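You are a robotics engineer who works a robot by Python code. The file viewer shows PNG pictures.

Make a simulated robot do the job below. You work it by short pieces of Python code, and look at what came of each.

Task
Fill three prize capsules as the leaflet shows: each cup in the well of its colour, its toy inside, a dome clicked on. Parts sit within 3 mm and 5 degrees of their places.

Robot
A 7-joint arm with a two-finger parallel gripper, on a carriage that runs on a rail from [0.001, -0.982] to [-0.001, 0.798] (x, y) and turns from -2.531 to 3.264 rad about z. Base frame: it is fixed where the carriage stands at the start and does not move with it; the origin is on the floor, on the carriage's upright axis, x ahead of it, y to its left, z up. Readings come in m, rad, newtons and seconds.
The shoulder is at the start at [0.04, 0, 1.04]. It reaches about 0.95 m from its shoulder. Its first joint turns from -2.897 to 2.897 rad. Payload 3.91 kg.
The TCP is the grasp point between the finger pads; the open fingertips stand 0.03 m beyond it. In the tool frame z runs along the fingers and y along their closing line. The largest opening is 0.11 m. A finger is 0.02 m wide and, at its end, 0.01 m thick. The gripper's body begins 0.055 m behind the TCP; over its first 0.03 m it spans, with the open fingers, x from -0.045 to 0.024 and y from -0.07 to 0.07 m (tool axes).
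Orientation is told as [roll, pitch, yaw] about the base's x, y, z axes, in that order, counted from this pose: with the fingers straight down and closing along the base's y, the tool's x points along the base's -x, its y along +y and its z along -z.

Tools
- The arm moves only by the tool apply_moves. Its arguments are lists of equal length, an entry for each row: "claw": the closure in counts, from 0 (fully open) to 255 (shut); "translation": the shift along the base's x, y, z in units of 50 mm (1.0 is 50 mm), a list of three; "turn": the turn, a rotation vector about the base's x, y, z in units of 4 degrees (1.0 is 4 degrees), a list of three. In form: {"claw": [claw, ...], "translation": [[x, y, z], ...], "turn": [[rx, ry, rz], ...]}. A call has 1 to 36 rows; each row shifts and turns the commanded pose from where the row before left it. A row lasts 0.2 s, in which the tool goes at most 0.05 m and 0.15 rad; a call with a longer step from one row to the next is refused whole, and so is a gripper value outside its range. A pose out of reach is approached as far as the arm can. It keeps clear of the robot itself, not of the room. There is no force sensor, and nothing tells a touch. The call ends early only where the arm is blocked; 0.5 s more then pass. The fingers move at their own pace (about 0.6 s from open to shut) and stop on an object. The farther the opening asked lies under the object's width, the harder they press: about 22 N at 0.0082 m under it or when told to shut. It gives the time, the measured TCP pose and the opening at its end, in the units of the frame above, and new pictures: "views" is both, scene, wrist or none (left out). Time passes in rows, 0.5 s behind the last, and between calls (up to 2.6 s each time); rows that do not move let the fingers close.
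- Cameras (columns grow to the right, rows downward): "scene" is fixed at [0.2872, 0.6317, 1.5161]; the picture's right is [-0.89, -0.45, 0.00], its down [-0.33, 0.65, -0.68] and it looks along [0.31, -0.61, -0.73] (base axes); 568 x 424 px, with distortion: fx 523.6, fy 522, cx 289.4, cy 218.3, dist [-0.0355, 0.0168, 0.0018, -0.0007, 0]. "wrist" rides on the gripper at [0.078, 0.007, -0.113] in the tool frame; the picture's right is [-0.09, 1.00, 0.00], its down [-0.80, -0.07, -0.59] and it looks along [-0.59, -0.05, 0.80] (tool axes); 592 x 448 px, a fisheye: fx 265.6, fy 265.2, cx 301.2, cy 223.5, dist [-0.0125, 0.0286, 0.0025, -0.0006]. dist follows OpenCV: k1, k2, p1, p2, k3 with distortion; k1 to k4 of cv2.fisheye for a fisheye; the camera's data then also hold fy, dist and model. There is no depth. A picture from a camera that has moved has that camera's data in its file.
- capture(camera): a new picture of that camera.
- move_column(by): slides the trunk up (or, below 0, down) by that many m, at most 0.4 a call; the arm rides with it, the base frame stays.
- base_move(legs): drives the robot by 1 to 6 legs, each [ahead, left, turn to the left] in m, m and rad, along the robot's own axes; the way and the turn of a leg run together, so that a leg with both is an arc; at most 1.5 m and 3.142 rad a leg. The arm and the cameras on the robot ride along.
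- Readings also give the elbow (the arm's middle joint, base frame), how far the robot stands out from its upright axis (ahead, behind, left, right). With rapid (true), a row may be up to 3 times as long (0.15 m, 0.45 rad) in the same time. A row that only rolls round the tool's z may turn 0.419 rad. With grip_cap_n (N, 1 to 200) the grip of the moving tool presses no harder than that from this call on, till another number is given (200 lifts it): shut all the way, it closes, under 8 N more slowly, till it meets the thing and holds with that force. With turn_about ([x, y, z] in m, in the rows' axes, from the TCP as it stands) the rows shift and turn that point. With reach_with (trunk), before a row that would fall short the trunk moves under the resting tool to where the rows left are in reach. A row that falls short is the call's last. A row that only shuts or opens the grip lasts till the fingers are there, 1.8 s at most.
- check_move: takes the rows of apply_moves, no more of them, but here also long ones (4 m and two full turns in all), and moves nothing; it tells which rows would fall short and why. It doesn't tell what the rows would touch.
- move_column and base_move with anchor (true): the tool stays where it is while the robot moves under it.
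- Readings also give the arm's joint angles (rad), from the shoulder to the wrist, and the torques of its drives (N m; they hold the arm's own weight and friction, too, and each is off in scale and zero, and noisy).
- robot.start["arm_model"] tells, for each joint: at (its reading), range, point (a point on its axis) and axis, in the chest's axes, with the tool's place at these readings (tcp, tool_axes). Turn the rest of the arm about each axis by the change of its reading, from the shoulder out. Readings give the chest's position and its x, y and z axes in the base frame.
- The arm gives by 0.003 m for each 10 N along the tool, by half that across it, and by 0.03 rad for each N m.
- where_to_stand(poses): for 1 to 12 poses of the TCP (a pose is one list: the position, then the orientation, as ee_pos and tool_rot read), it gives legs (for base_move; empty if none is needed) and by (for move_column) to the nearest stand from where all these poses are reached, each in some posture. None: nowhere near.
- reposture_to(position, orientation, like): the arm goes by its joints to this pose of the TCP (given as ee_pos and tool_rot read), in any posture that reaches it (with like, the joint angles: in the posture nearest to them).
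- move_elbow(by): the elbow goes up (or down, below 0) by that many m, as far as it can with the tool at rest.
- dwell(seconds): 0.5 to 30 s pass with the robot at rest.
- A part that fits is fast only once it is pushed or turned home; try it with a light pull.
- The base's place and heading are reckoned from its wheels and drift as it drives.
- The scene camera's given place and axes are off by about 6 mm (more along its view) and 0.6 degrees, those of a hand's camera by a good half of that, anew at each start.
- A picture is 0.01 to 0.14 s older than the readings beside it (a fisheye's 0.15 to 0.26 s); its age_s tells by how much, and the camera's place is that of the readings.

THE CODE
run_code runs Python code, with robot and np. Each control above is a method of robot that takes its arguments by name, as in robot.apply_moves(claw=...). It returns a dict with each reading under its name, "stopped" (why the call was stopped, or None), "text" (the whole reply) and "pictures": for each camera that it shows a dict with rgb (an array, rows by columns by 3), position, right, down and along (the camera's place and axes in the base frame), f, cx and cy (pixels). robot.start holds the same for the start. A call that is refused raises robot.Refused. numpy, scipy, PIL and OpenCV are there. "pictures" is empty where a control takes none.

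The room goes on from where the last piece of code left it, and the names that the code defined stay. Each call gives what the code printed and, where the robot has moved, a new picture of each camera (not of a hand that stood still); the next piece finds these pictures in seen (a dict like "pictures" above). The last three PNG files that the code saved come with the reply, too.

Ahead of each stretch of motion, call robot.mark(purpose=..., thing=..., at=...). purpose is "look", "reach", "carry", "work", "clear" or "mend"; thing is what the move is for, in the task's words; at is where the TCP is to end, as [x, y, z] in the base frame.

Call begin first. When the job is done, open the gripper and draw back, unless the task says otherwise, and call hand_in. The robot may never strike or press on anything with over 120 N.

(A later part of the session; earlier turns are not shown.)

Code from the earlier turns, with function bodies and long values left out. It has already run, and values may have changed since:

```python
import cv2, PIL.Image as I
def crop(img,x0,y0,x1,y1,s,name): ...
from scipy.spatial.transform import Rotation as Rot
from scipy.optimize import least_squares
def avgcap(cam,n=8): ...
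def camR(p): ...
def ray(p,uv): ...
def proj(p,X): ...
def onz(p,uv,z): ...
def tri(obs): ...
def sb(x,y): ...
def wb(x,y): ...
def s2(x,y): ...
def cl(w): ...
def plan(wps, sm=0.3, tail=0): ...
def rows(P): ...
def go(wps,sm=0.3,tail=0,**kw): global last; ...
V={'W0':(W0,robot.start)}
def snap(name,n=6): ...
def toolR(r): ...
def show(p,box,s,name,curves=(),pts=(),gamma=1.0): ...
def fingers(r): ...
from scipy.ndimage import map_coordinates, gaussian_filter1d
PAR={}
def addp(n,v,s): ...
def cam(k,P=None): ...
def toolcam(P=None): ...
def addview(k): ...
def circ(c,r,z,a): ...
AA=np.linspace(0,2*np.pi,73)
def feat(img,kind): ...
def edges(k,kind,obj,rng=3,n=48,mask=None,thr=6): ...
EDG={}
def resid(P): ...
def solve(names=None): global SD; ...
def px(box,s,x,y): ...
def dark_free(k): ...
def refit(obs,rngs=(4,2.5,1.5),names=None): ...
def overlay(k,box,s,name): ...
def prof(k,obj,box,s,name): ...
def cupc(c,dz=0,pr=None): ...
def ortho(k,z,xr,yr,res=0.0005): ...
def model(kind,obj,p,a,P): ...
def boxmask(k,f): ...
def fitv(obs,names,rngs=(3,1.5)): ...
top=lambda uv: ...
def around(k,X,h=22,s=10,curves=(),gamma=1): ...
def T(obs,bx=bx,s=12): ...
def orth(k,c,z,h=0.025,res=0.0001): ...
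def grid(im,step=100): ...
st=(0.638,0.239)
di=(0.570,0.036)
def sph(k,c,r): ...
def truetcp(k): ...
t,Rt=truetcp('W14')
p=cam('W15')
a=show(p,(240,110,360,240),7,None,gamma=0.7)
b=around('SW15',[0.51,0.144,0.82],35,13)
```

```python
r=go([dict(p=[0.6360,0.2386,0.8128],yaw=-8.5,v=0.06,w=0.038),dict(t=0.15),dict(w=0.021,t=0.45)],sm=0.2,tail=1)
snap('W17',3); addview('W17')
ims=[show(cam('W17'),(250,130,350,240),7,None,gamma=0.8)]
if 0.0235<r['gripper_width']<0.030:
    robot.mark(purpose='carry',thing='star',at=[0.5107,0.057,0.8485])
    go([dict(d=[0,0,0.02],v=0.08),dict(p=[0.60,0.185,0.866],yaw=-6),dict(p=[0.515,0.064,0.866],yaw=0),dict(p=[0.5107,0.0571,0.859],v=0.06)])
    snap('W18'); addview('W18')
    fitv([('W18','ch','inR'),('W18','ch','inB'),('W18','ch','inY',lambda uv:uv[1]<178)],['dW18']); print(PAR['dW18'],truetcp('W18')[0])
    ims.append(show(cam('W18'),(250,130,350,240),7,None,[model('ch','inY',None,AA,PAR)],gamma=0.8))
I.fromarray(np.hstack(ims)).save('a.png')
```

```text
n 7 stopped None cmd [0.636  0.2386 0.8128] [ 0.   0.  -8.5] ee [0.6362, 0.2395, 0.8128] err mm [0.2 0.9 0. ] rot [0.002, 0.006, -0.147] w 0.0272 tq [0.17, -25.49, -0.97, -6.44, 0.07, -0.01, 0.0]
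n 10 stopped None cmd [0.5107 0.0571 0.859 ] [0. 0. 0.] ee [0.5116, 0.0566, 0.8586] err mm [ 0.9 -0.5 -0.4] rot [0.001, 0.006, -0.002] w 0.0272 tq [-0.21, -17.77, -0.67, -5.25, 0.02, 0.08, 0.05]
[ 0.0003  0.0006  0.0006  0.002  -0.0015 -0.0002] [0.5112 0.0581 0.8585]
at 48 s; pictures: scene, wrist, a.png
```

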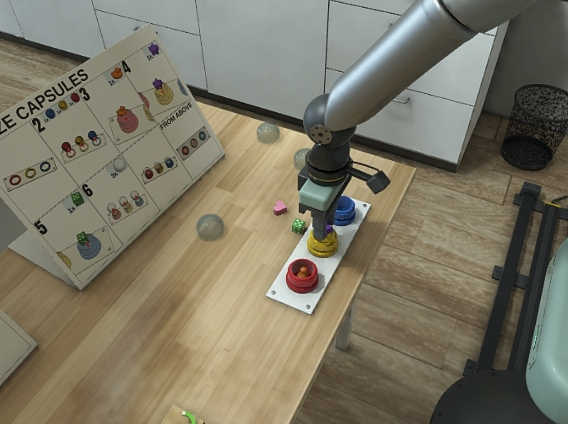

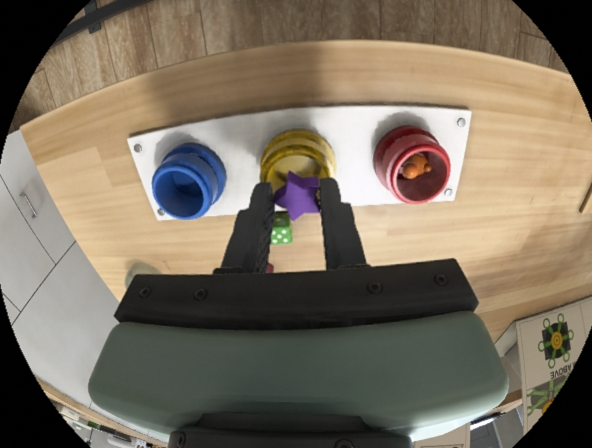

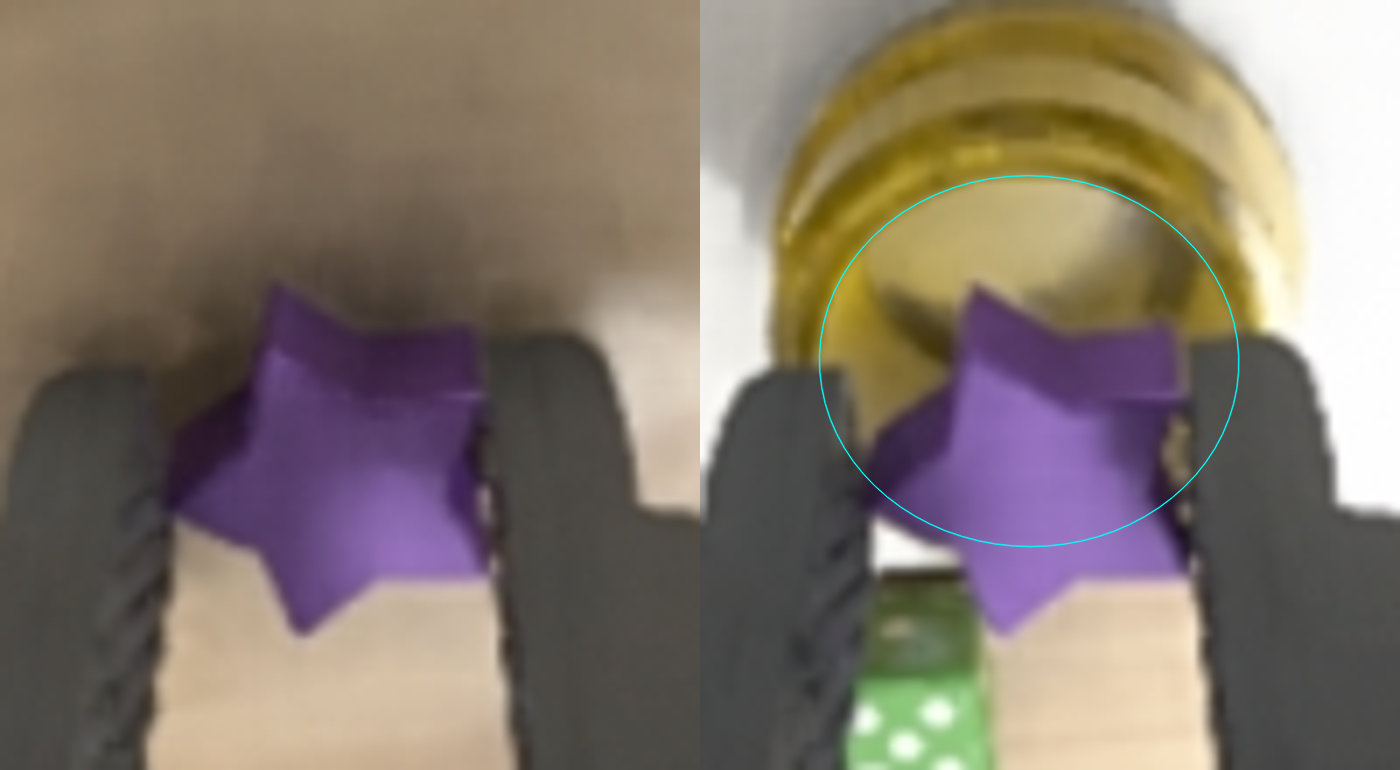

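```python
r=go([dict(d=[-0.001,-0.001,-0.004],v=0.04),dict(d=[0,0,-0.0068],v=0.04),dict(t=0.35),dict(w=0.026,t=0.2),dict(w=0.038,t=0.4)],sm=0.2)
snap('W19'); addview('W19')
p=cam('W19')
a=show(p,(240,110,360,240),7,None,gamma=0.8); b=around('SW19',[0.51,0.058,0.82],35,13)
I.fromarray(np.hstack([a,b])).save('a.png')
```

```text
n 8 stopped None cmd [0.5097 0.0561 0.8482] [0. 0. 0.] ee [0.5094, 0.0572, 0.8488] err mm [-0.3  1.1  0.6] rot [0.005, -0.003, -0.002] w 0.038 tq [0.13, -17.69, -0.64, -4.85, 0.03, 0.06, -0.02]
SW19 (np.int64(288), np.int64(197)) 13
at 51 s; pictures: scene, wrist, a.png
```

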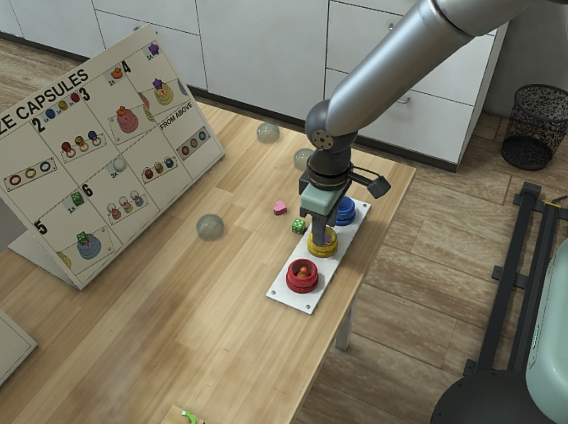

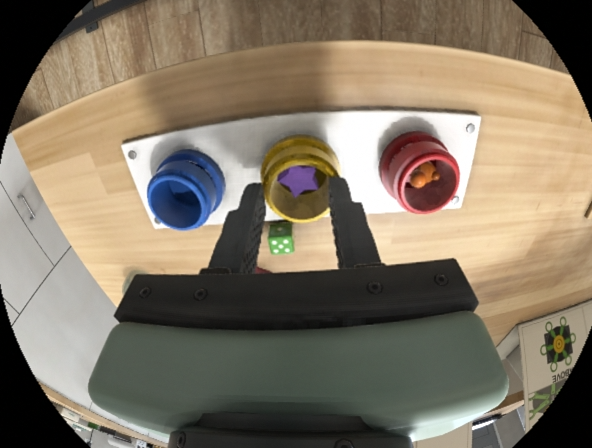

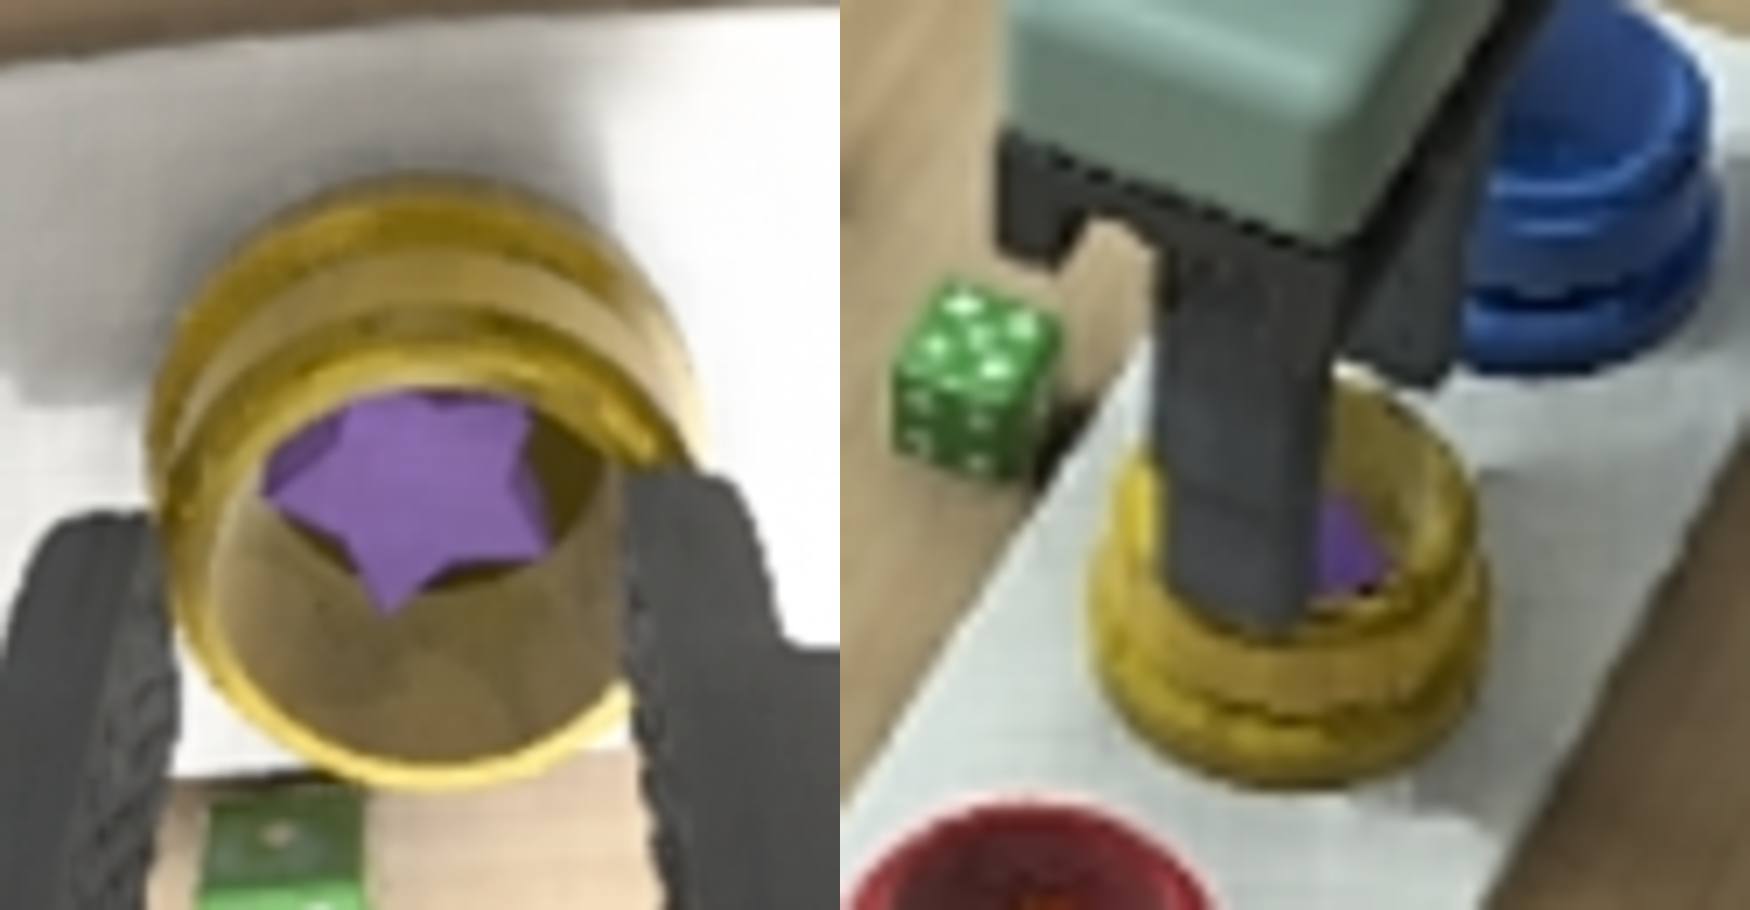

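```python
robot.mark(purpose='reach',thing='die',at=[0.570,0.036,0.8185])
go([dict(d=[0,0,0.012],v=0.08),dict(p=[0.568,0.037,0.859],v=0.14),dict(p=[0.5703,0.036,0.838],v=0.08)])
snap('W20'); addview('W20')
fitv([('W20','ch','inR'),('W20','ch','inB'),('W20','ch','inY')],['dW20']); print(PAR['dW20'],truetcp('W20')[0])
I.fromarray(np.hstack([grid(orth(k,di,0.7945)) for k in ['W3','W12','W20']])).save('a.png')
```

```text
n 6 stopped None cmd [0.5703 0.036  0.838 ] [0. 0. 0.] ee [0.5701, 0.0366, 0.8387] err mm [-0.2  0.6  0.7] rot [0.005, -0.001, -0.002] w 0.038 tq [-0.3, -21.19, -0.67, -4.77, 0.06, -0.06, 0.07]
[-0.0006 -0.0003  0.0004  0.0017  0.0011 -0.0005] [0.57   0.0361 0.8378]
at 52 s; pictures: scene, wrist, a.png
```

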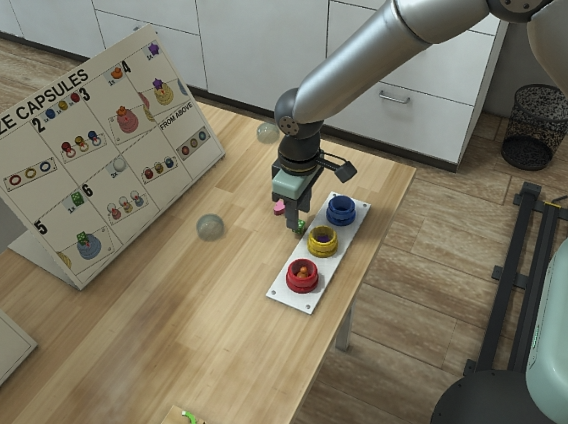

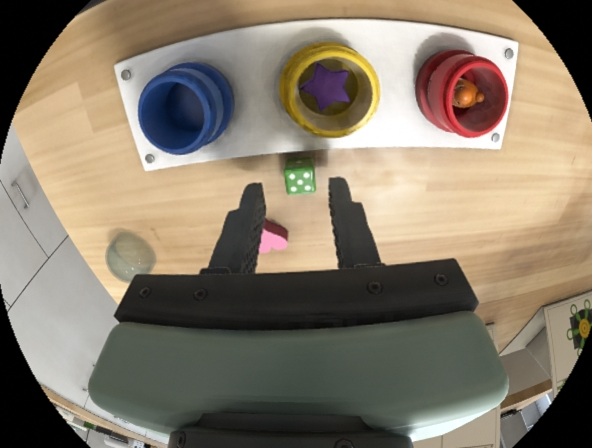

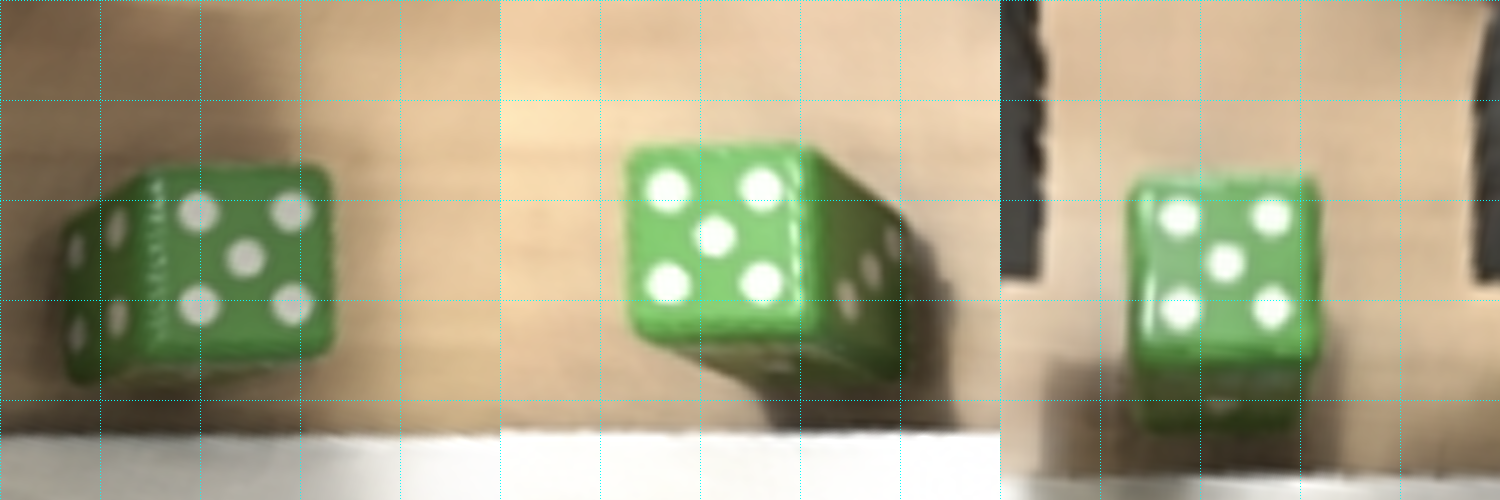

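```python
def o2p(k,c,z,col,row): return proj(cam(k),[c[0]+0.025-row*1e-4,c[1]+0.025-col*1e-4,z])[0]
X,e=tri([(cam(k),o2p(k,di,0.7945,*u)) for k,u in [('W3',(245,258)),('W20',(225,262))]]); print(X,e)
r=go([dict(p=[X[0]+0.0004,X[1],0.8192],yaw=0.7,v=0.06,w=0.031),dict(t=0.15),dict(w=0.013,t=0.45)],sm=0.2,tail=1)
snap('W21',3); addview('W21')
ims=[show(cam('W21'),(250,130,350,240),7,None,gamma=0.8)]
if 0.016<r['gripper_width']<0.022:
    robot.mark(purpose='carry',thing='die',at=[0.5105,-0.0265,0.8485])
    go([dict(d=[0,0,0.04],v=0.1),dict(p=[0.558,0.026,0.871],v=0.12),dict(p=[0.514,-0.023,0.871],yaw=0,v=0.14),dict(p=[0.5105,-0.0265,0.864],v=0.06)])
    snap('W22'); addview('W22')
    fitv([('W22','ch','inR'),('W22','ch','inY'),('W22','ch','inB',lambda uv:uv[1]<174)],['dW22']); print(PAR['dW22'],truetcp('W22')[0])
    ims.append(show(cam('W22'),(250,130,350,240),7,None,[model('ch','inB',None,AA,PAR)],gamma=0.8))
I.fromarray(np.hstack(ims)).save('a.png')
```

```text
[0.568  0.0384 0.7971] [array([ 0.32, -0.98]), array([-0.29,  0.83])]
n 7 stopped None cmd [0.5684 0.0384 0.8192] [0.  0.  0.7] ee [0.5684, 0.0381, 0.8212] err mm [-0.  -0.3  2. ] rot [0.004, 0.0, 0.015] w 0.0195 tq [0.05, -20.73, -1.1, -5.28, 0.1, -0.04, -0.08]
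n 8 stopped None cmd [ 0.5105 -0.0265  0.864 ] [0. 0. 0.] ee [0.5108, -0.0271, 0.8649] err mm [ 0.3 -0.6  0.9] rot [0.0, 0.005, -0.003] w 0.0195 tq [-0.74, -17.86, -0.89, -5.11, -0.06, 0.06, 0.06]
[ 0.0002 -0.0008  0.0009  0.0034 -0.0017 -0.0035] [ 0.5102 -0.0267  0.8653]
at 57 s; pictures: scene, wrist, a.png
```

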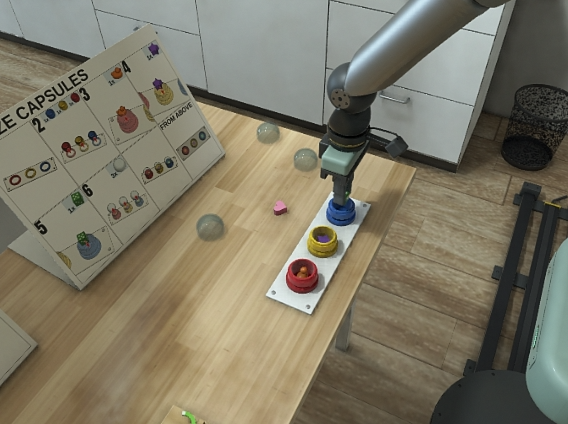

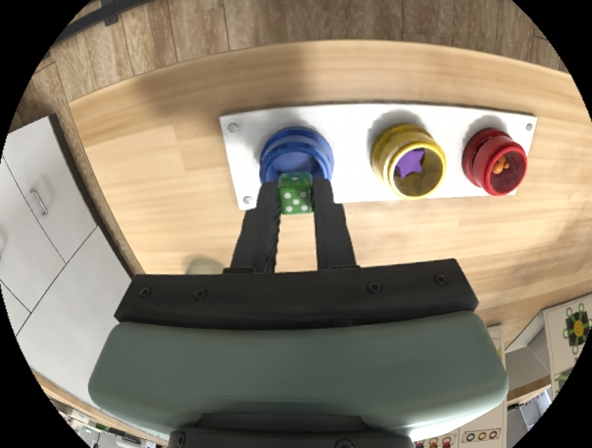

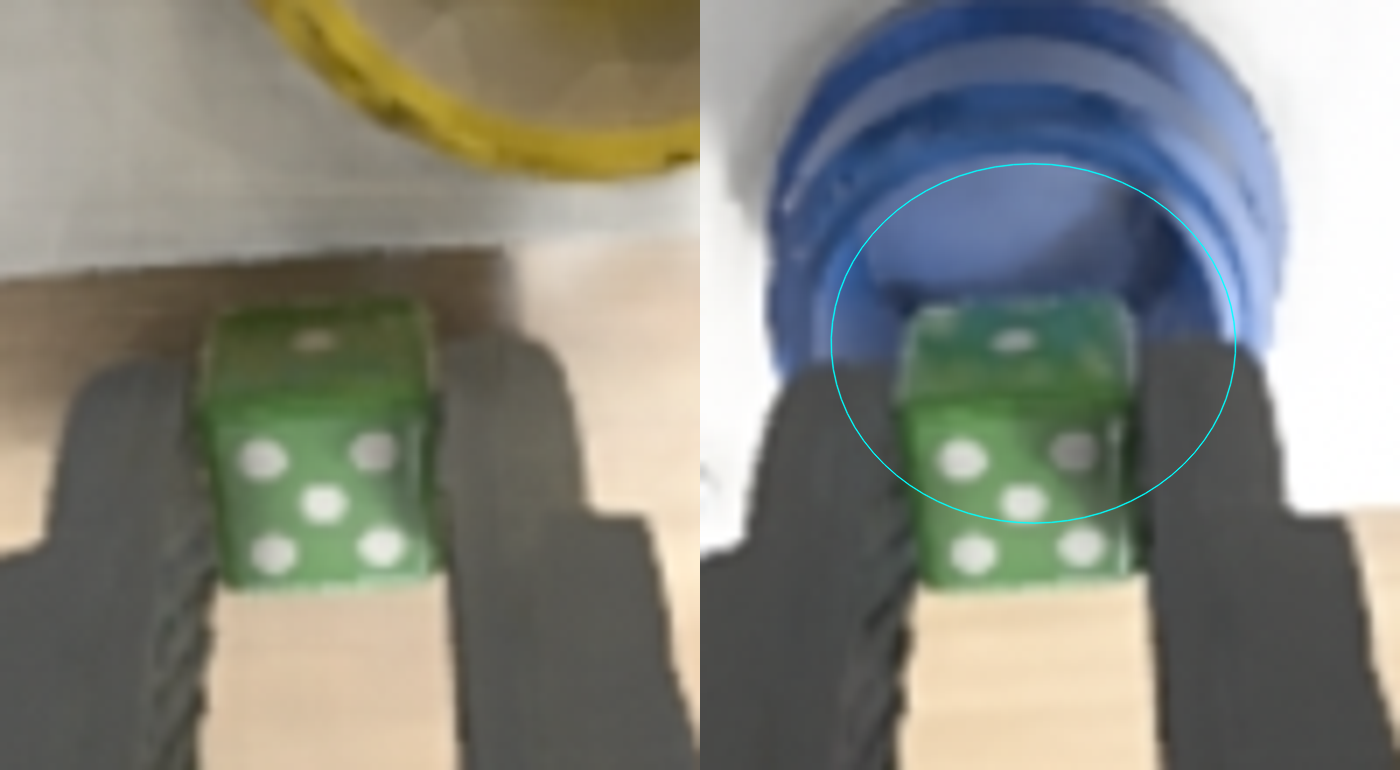

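```python
r=go([dict(d=[0,0.0002,-0.016],v=0.045),dict(t=0.35),dict(w=0.018,t=0.2),dict(w=0.030,t=0.4)],sm=0.2)
snap('W23'); addview('W23')
p=cam('W23')
a=show(p,(240,110,360,240),7,None,gamma=0.8); b=around('SW23',[0.51,-0.027,0.82],35,13)
I.fromarray(np.hstack([a,b])).save('a.png')
DA=[0.750,-0.182,0.788];DB=[0.636,-0.137,0.788];DC=[0.712,0.117,0.788]
def enh(im):
    f=im.astype(float); lo,hi=np.percentile(f,2,axis=(0,1)),np.percentile(f,99,axis=(0,1)); return np.clip((f-lo)/(hi-lo)*255,0,255).astype(np.uint8)
I.fromarray(np.vstack([np.hstack([enh(around(k,X,h,480/(2*h))) for k,X,h in row]) for row in ([('S0',DB,20),('W3',DB,40),('W13',DB,40)],[('W15',DC,40),('W9',DC,30),('W12',DC,40)],[('S0',DC,20),('S0',DA,20),('W3',DA,30)])])).save('b.png')
```

```text
n 8 stopped None cmd [ 0.5105 -0.0263  0.848 ] [0. 0. 0.] ee [0.5098, -0.0268, 0.8493] err mm [-0.7 -0.5  1.3] rot [0.001, -0.002, -0.002] w 0.0306 tq [-0.67, -16.87, -0.99, -4.32, 0.06, 0.02, 0.0]
SW23 (np.int64(307), np.int64(166)) 13
S0 (np.int64(286), np.int64(140)) 12.0
W3 (np.int64(12), np.int64(197)) 6.0
W13 (np.int64(175), np.int64(200)) 6.0
W15 (np.int64(478), np.int64(150)) 6.0
W9 (np.int64(92), np.int64(233)) 8.0
W12 (np.int64(462), np.int64(228)) 6.0
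S0 (np.int64(190), np.int64(208)) 12.0
S0 (np.int64(248), np.int64(113)) 12.0
W3 (np.int64(54), np.int64(277)) 8.0
at 59 s; pictures: scene, wrist, a.png, b.png
```

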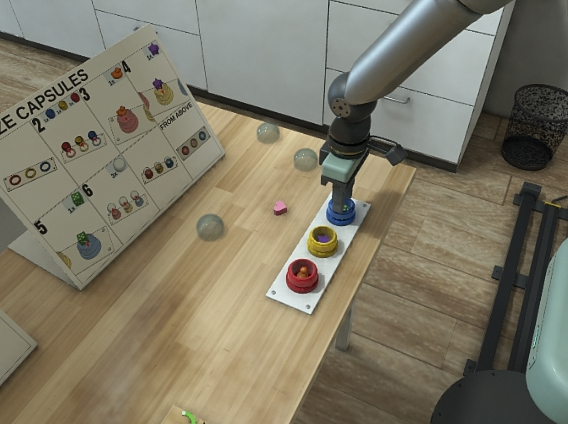

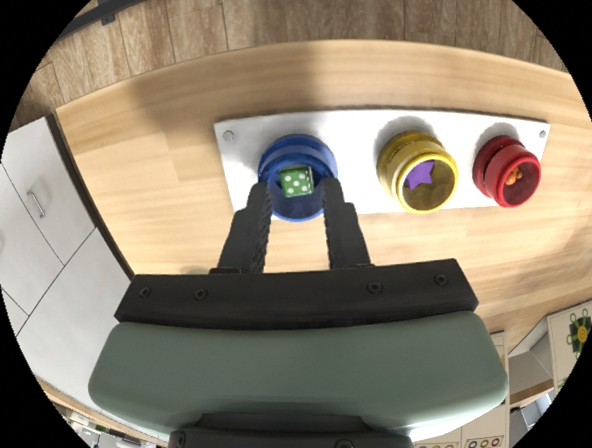

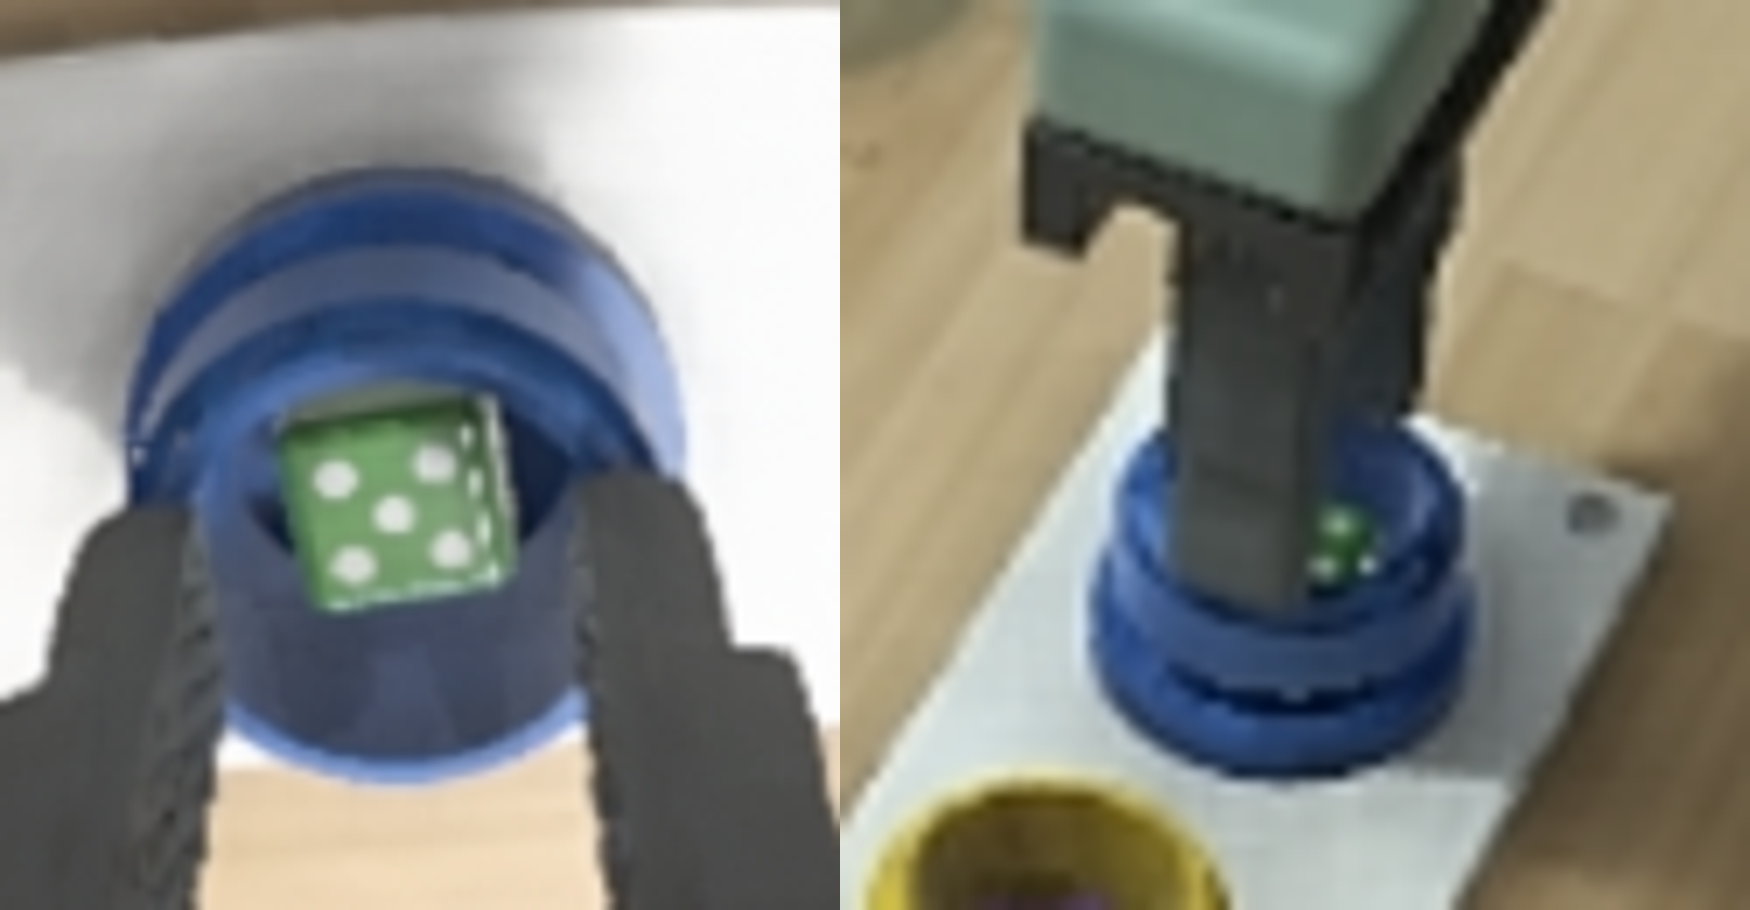

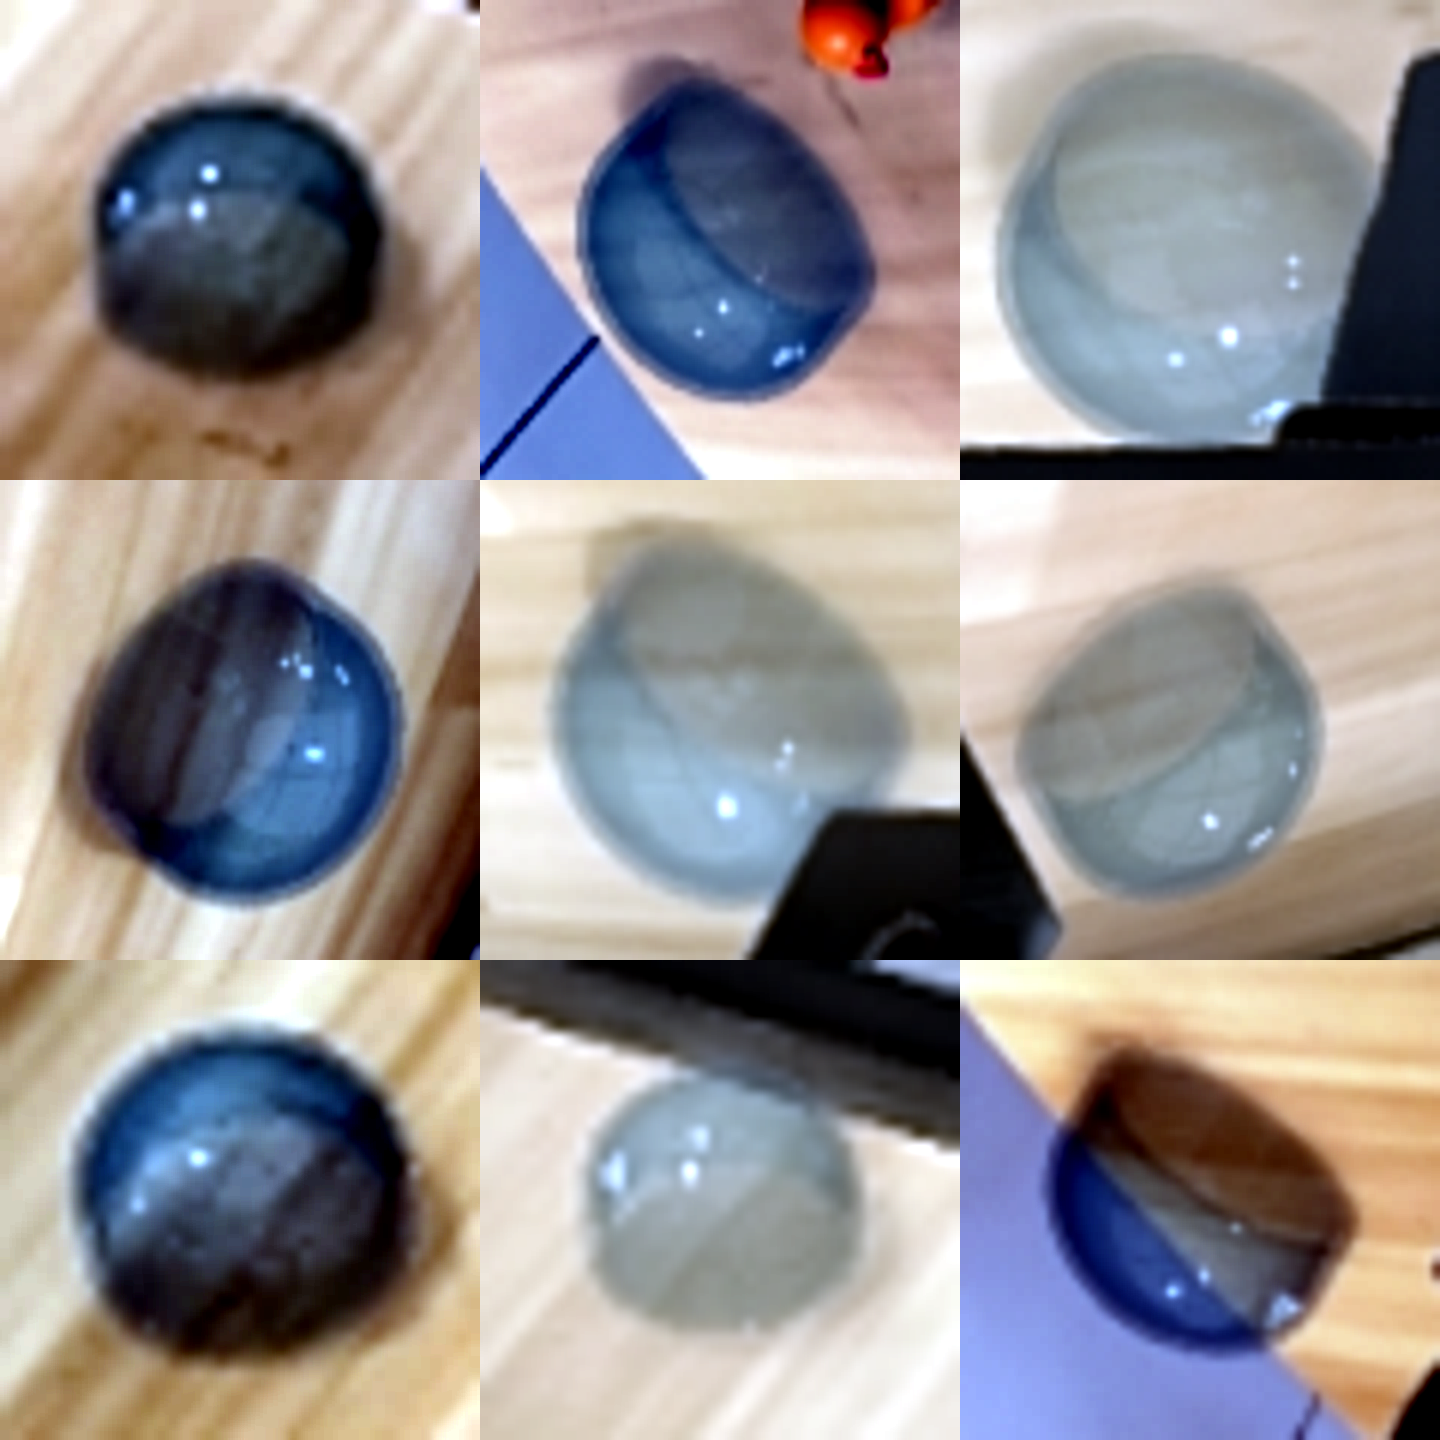

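```python
A2=np.linspace(0,2*np.pi,72,endpoint=False)
def domepts(c,sh,tilt=(0,0)):
    R,hs,hc=sh; ph=np.linspace(0,np.pi/2,14)
    P=np.vstack([circ((0,0),R,0,A2)]+[circ((0,0),R*np.cos(f),hs+hc*np.sin(f),A2) for f in ph])
    return P@Rot.from_rotvec([tilt[0],tilt[1],0]).as_matrix().T+c
def hull(p,c,sh,tilt=(0,0)):
    uv=proj(p,domepts(c,sh,tilt)).astype(np.float32); return cv2.convexHull(uv)[:,0].astype(float)
def dedges(k,c,sh,rng=3,n=48,thr=1.2,mask=None,p=None):
    p=p or cam(k); H=hull(p,c,sh); H=np.vstack([H,H[:1]]); L=np.r_[0,np.cumsum(np.linalg.norm(np.diff(H,axis=0),axis=1))]
    f=lambda t:np.c_[np.interp(t%L[-1],L,H[:,0]),np.interp(t%L[-1],L,H[:,1])]
    t=np.linspace(0,L[-1],n,endpoint=False); uv=f(t); tg=f(t+2)-f(t-2); nr=np.c_[tg[:,1],-tg[:,0]]; nr/=np.linalg.norm(nr,axis=1)[:,None]; nr*=np.sign(((uv-H.mean(0))*nr).sum(1))[:,None]
    img=V[k][0]['rgb'].astype(float); F=(img[...,0]-0.6*img[...,2]); m=dark_free(k); s=np.arange(-rng-1,rng+1.01,0.1); out=[]
    for i in range(n):
        q=uv[i]+s[:,None]*nr[i]
        if q.min()<1 or q[:,0].max()>F.shape[1]-2 or q[:,1].max()>F.shape[0]-2 or not m(uv[i]) or (mask and not mask(uv[i])): continue
        g=gaussian_filter1d(map_coordinates(F,[q[:,1],q[:,0]],order=1),6,order=1,mode='nearest')*10; j=10+np.argmax(g[10:-10])
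        if g[j]<thr or j in(10,len(s)-11): continue
        out.append(np.r_[q[j],nr[i]])
    return np.array(out).reshape(-1,4)
def dres(p,c,sh,E,tilt=(0,0)):
    uv=proj(p,domepts(c,sh,tilt)); return (uv@E[:,2:].T).max(0)-(E[:,:2]*E[:,2:]).sum(1)
ZT=0.776
DV={'A':['S0','W2','W3','W9'],'B':['S0','W0','W2','W3','W13','W12','W20','W6'],'C':['S0','W15','W14','W9','W12','W13','W11']}
x=np.r_[DA[:2],DB[:2],DC[:2],0.025,0.012,0.02]
for rng in (5,3,2):
    Es={(d,k):dedges(k,[*x[2*i:2*i+2],ZT],x[6:],rng) for i,d in enumerate('ABC') for k in DV[d]}
    cs={k:cam(k) for d in DV for k in DV[d]}
    f=lambda x:np.concatenate([dres(cs[k],[*x[2*i:2*i+2],ZT],x[6:],Es[d,k]) for i,d in enumerate('ABC') for k in DV[d]])
    x=least_squares(f,x,loss='soft_l1',f_scale=0.5,x_scale=1e-3).x; print(x,np.sqrt(np.mean(f(x)**2)))
DOME={d:x[2*i:2*i+2] for i,d in enumerate('ABC')}; SH=x[6:]
def dshow(k,c,h,E=None,size=480,en=True,p=None):
    p=p or cam(k); H=hull(p,c,SH); u=np.round(H.mean(0)).astype(int); box=(u[0]-h,u[1]-h,u[0]+h,u[1]+h); s=size/(2*h)
    im=show(p,box,s,None); im=enh(im) if en else im
    g=lambda uv:np.round(((uv+0.5-box[:2])*s-0.5)*16).astype(np.int32)
    cv2.polylines(im,[g(H)],True,(0,255,0),1,cv2.LINE_AA,4)
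    if E is not None:
        for e in E: cv2.circle(im,tuple(int(v) for v in g(e[:2])),30,(255,0,255),-1,cv2.LINE_AA,4)
    return im
I.fromarray(np.vstack([np.hstack([dshow(k,[*DOME[d],ZT],h,Es[d,k]) for k,d,h in row]) for row in ([('S0','B',20),('W3','B',40),('W13','B',40)],[('W15','C',40),('W9','C',30),('W12','C',40)],[('S0','C',20),('S0','A',20),('W3','A',30)])])).save('b.png')
```

```text
[ 0.7516 -0.1855  0.638  -0.1398  0.715   0.1136  0.0254  0.0131  0.0208] 0.9037611773970143
[ 0.7516 -0.1855  0.638  -0.1399  0.7153  0.1133  0.0256  0.0137  0.0201] 0.8994130464225402
[ 0.7516 -0.1855  0.6381 -0.1401  0.7152  0.1133  0.0256  0.0134  0.0204] 0.6846400452612609
at 59 s; pictures: b.png
```

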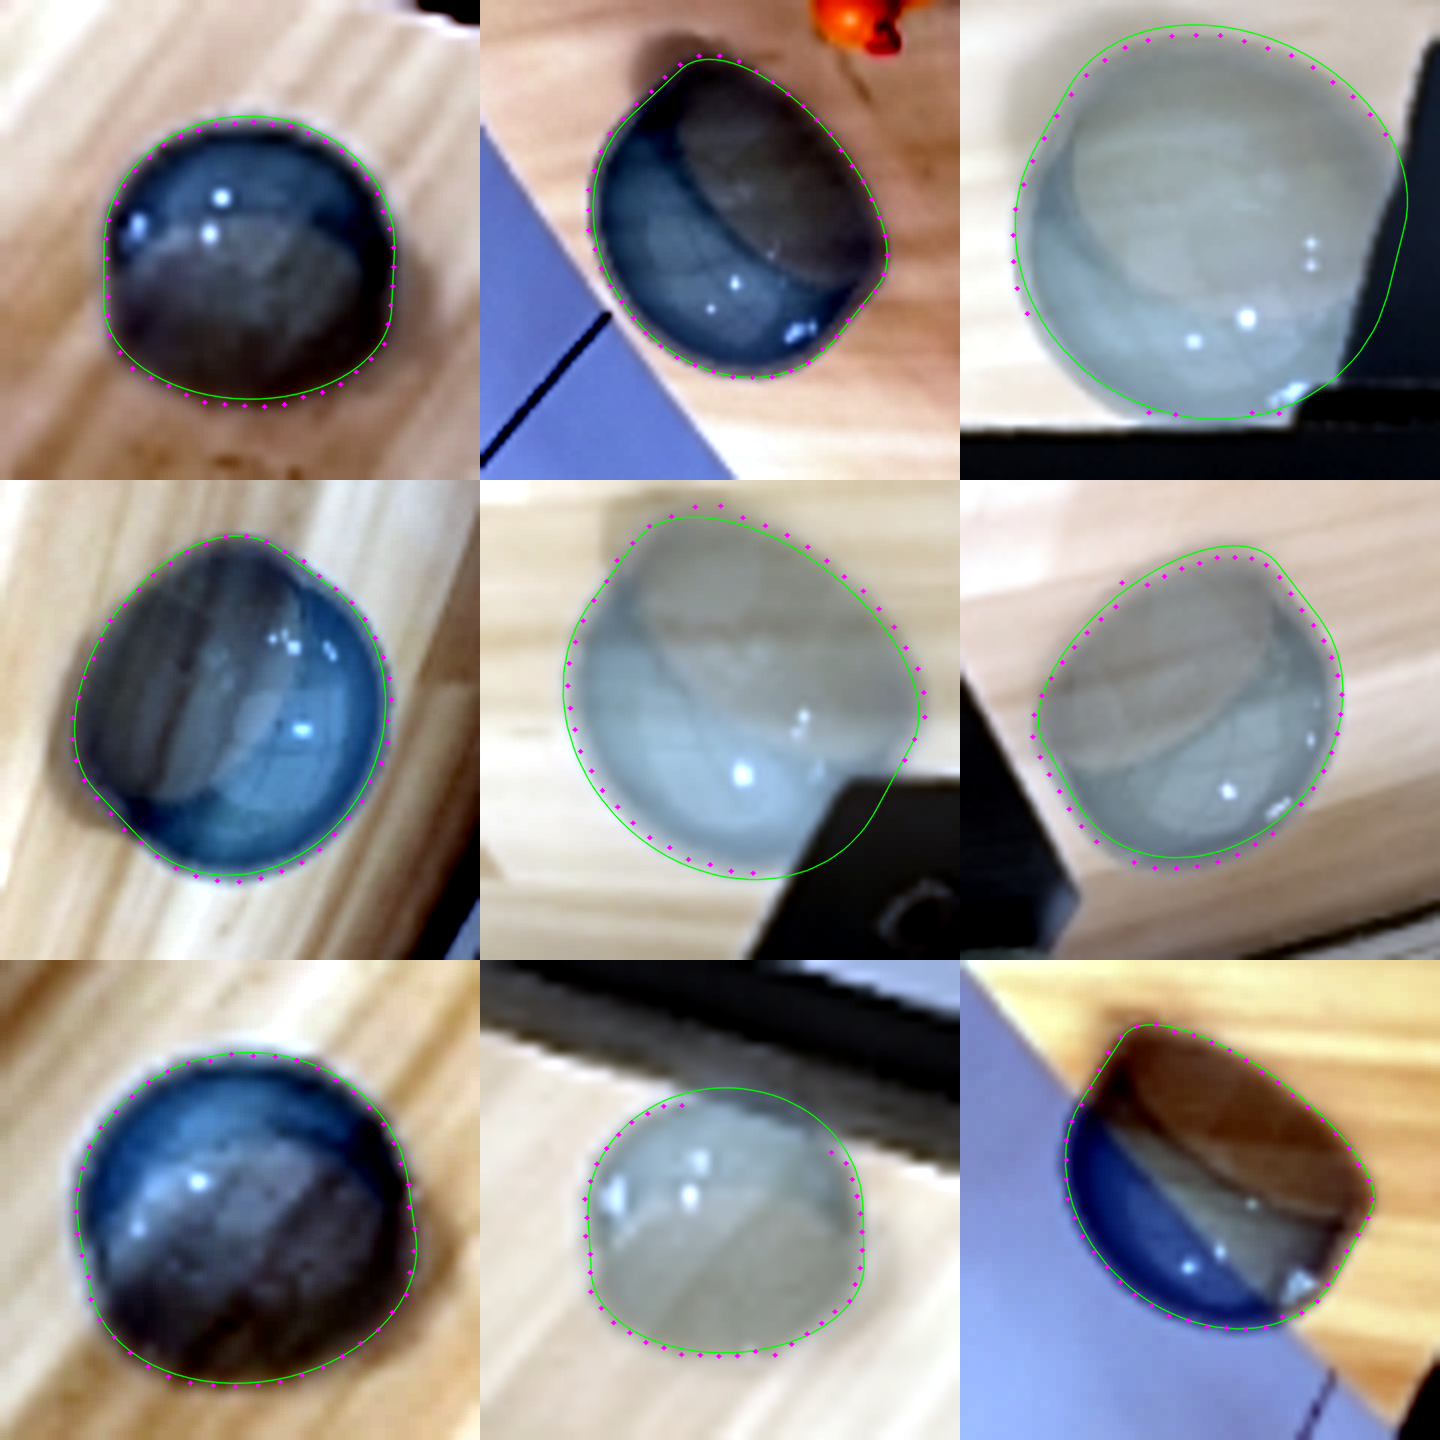

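```python
robot.mark(purpose='reach',thing='dome',at=[0.638,-0.140,0.809])
go([dict(d=[0,0,0.016],v=0.08),dict(p=[0.630,-0.133,0.864],w=0.075,v=0.18),dict(p=[0.638,-0.1398,0.845],v=0.08)])
snap('W24'); addview('W24')
def dfit(k,c,free_z=False,rngs=(5,3,2),mask=None,sh=None,thr=1.2):
    c=np.array(c,float); p=cam(k); sh=SH if sh is None else sh
    for rng in rngs:
        E=dedges(k,c,sh,rng,mask=mask,thr=thr)
        if free_z: c=least_squares(lambda x:dres(p,x,sh,E),c,loss='soft_l1',f_scale=0.5,x_scale=1e-3).x
        else: c[:2]=least_squares(lambda x:dres(p,[*x,c[2]],sh,E),c[:2],loss='soft_l1',f_scale=0.5,x_scale=1e-3).x
    return c,E
c,E=dfit('W24',[*DOME['B'],ZT]); t=truetcp('W24')[0]; print(c,t,c-t, dfit('W24',c,True)[0])
I.fromarray(dshow('W24',c,50,E,900)).save('a.png')
```

```text
n 9 stopped None cmd [ 0.638  -0.1398  0.845 ] [0. 0. 0.] ee [0.6376, -0.1403, 0.8459] err mm [-0.4 -0.5  0.9] rot [-0.003, 0.0, -0.002] w 0.0745 tq [-0.54, -24.38, -1.21, -5.62, 0.0, -0.06, -0.01]
[ 0.6385 -0.139   0.776 ] [ 0.6372 -0.1401  0.8444] [ 0.0013  0.0011 -0.0684] [ 0.6376 -0.1388  0.7779]
at 61 s; pictures: scene, wrist, a.png
```

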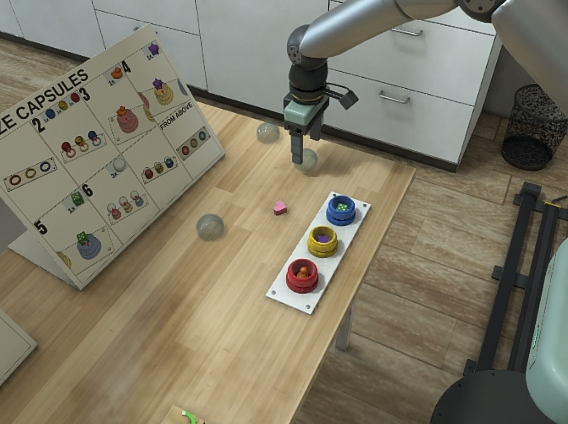

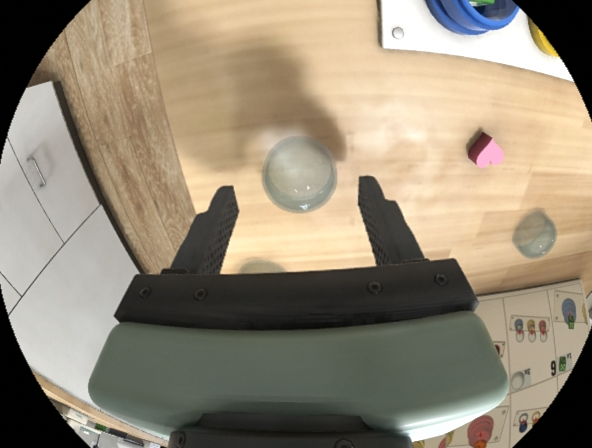

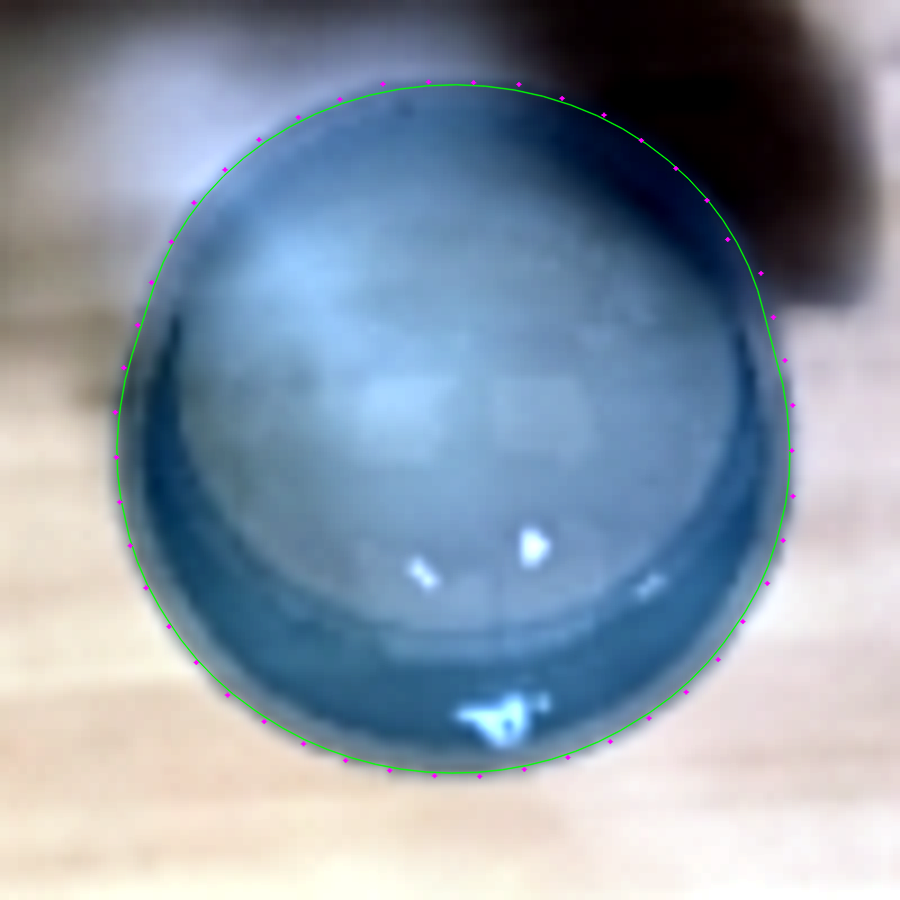

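```python
r=go([dict(p=[0.6389,-0.1387,0.810],v=0.07,w=0.064),dict(t=0.15),dict(w=0.040,t=0.45)],sm=0.2,tail=1)
snap('W25',5); addview('W25')
c25,E=dfit('W25',[0.6383,-0.139,ZT]); t25=truetcp('W25')[0]; print(c25,t25,c25-t25)
ims=[dshow('W25',c25,55,E,770,en=False)]
if 0.046<r['gripper_width']<0.053:
    robot.mark(purpose='carry',thing='dome',at=[0.5104,-0.0265,0.845])
    go([dict(d=[0,0,0.025],v=0.1),dict(p=[0.60,-0.105,0.867],v=0.16),dict(p=[0.515,-0.030,0.867],v=0.16),dict(p=[0.5106,-0.0264,0.856],v=0.05)])
    snap('W26',8); addview('W26')
    fitv([('W26','ch','inR'),('W26','ch','inY'),('W26','ro','ringB',lambda uv:uv[1]<150)],['dW26']); t=truetcp('W26')[0]; print(PAR['dW26'],t)
    c26,E=dfit('W26',t+(c25-t25),rngs=(2,1.5)); print(c26,c26-t)
    ims.append(dshow('W26',c26,55,E,770,en=False))
I.fromarray(np.hstack(ims)).save('a.png')
```

```text
n 8 stopped None cmd [ 0.6389 -0.1387  0.81  ] [0. 0. 0.] ee [0.6382, -0.1375, 0.8106] err mm [-0.7  1.2  0.6] rot [-0.005, 0.003, -0.001] w 0.048 tq [0.12, -23.96, -1.23, -5.78, 0.03, 0.02, -0.02]
[ 0.6394 -0.139   0.776 ] [ 0.6387 -0.1386  0.8096] [ 0.0007 -0.0004 -0.0336]
n 10 stopped None cmd [ 0.5106 -0.0264  0.856 ] [0. 0. 0.] ee [0.5113, -0.0254, 0.8557] err mm [ 0.7  1.  -0.3] rot [-0.005, 0.003, -0.001] w 0.048 tq [-0.17, -18.17, -0.71, -5.1, 0.11, 0.07, -0.03]
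[-0.0009 -0.0012  0.0009  0.0023  0.0015 -0.0019] [ 0.5099 -0.0274  0.8569]
[ 0.5112 -0.0277  0.8232] [ 0.0013 -0.0004 -0.0336]
at 65 s; pictures: scene, wrist, a.png
```

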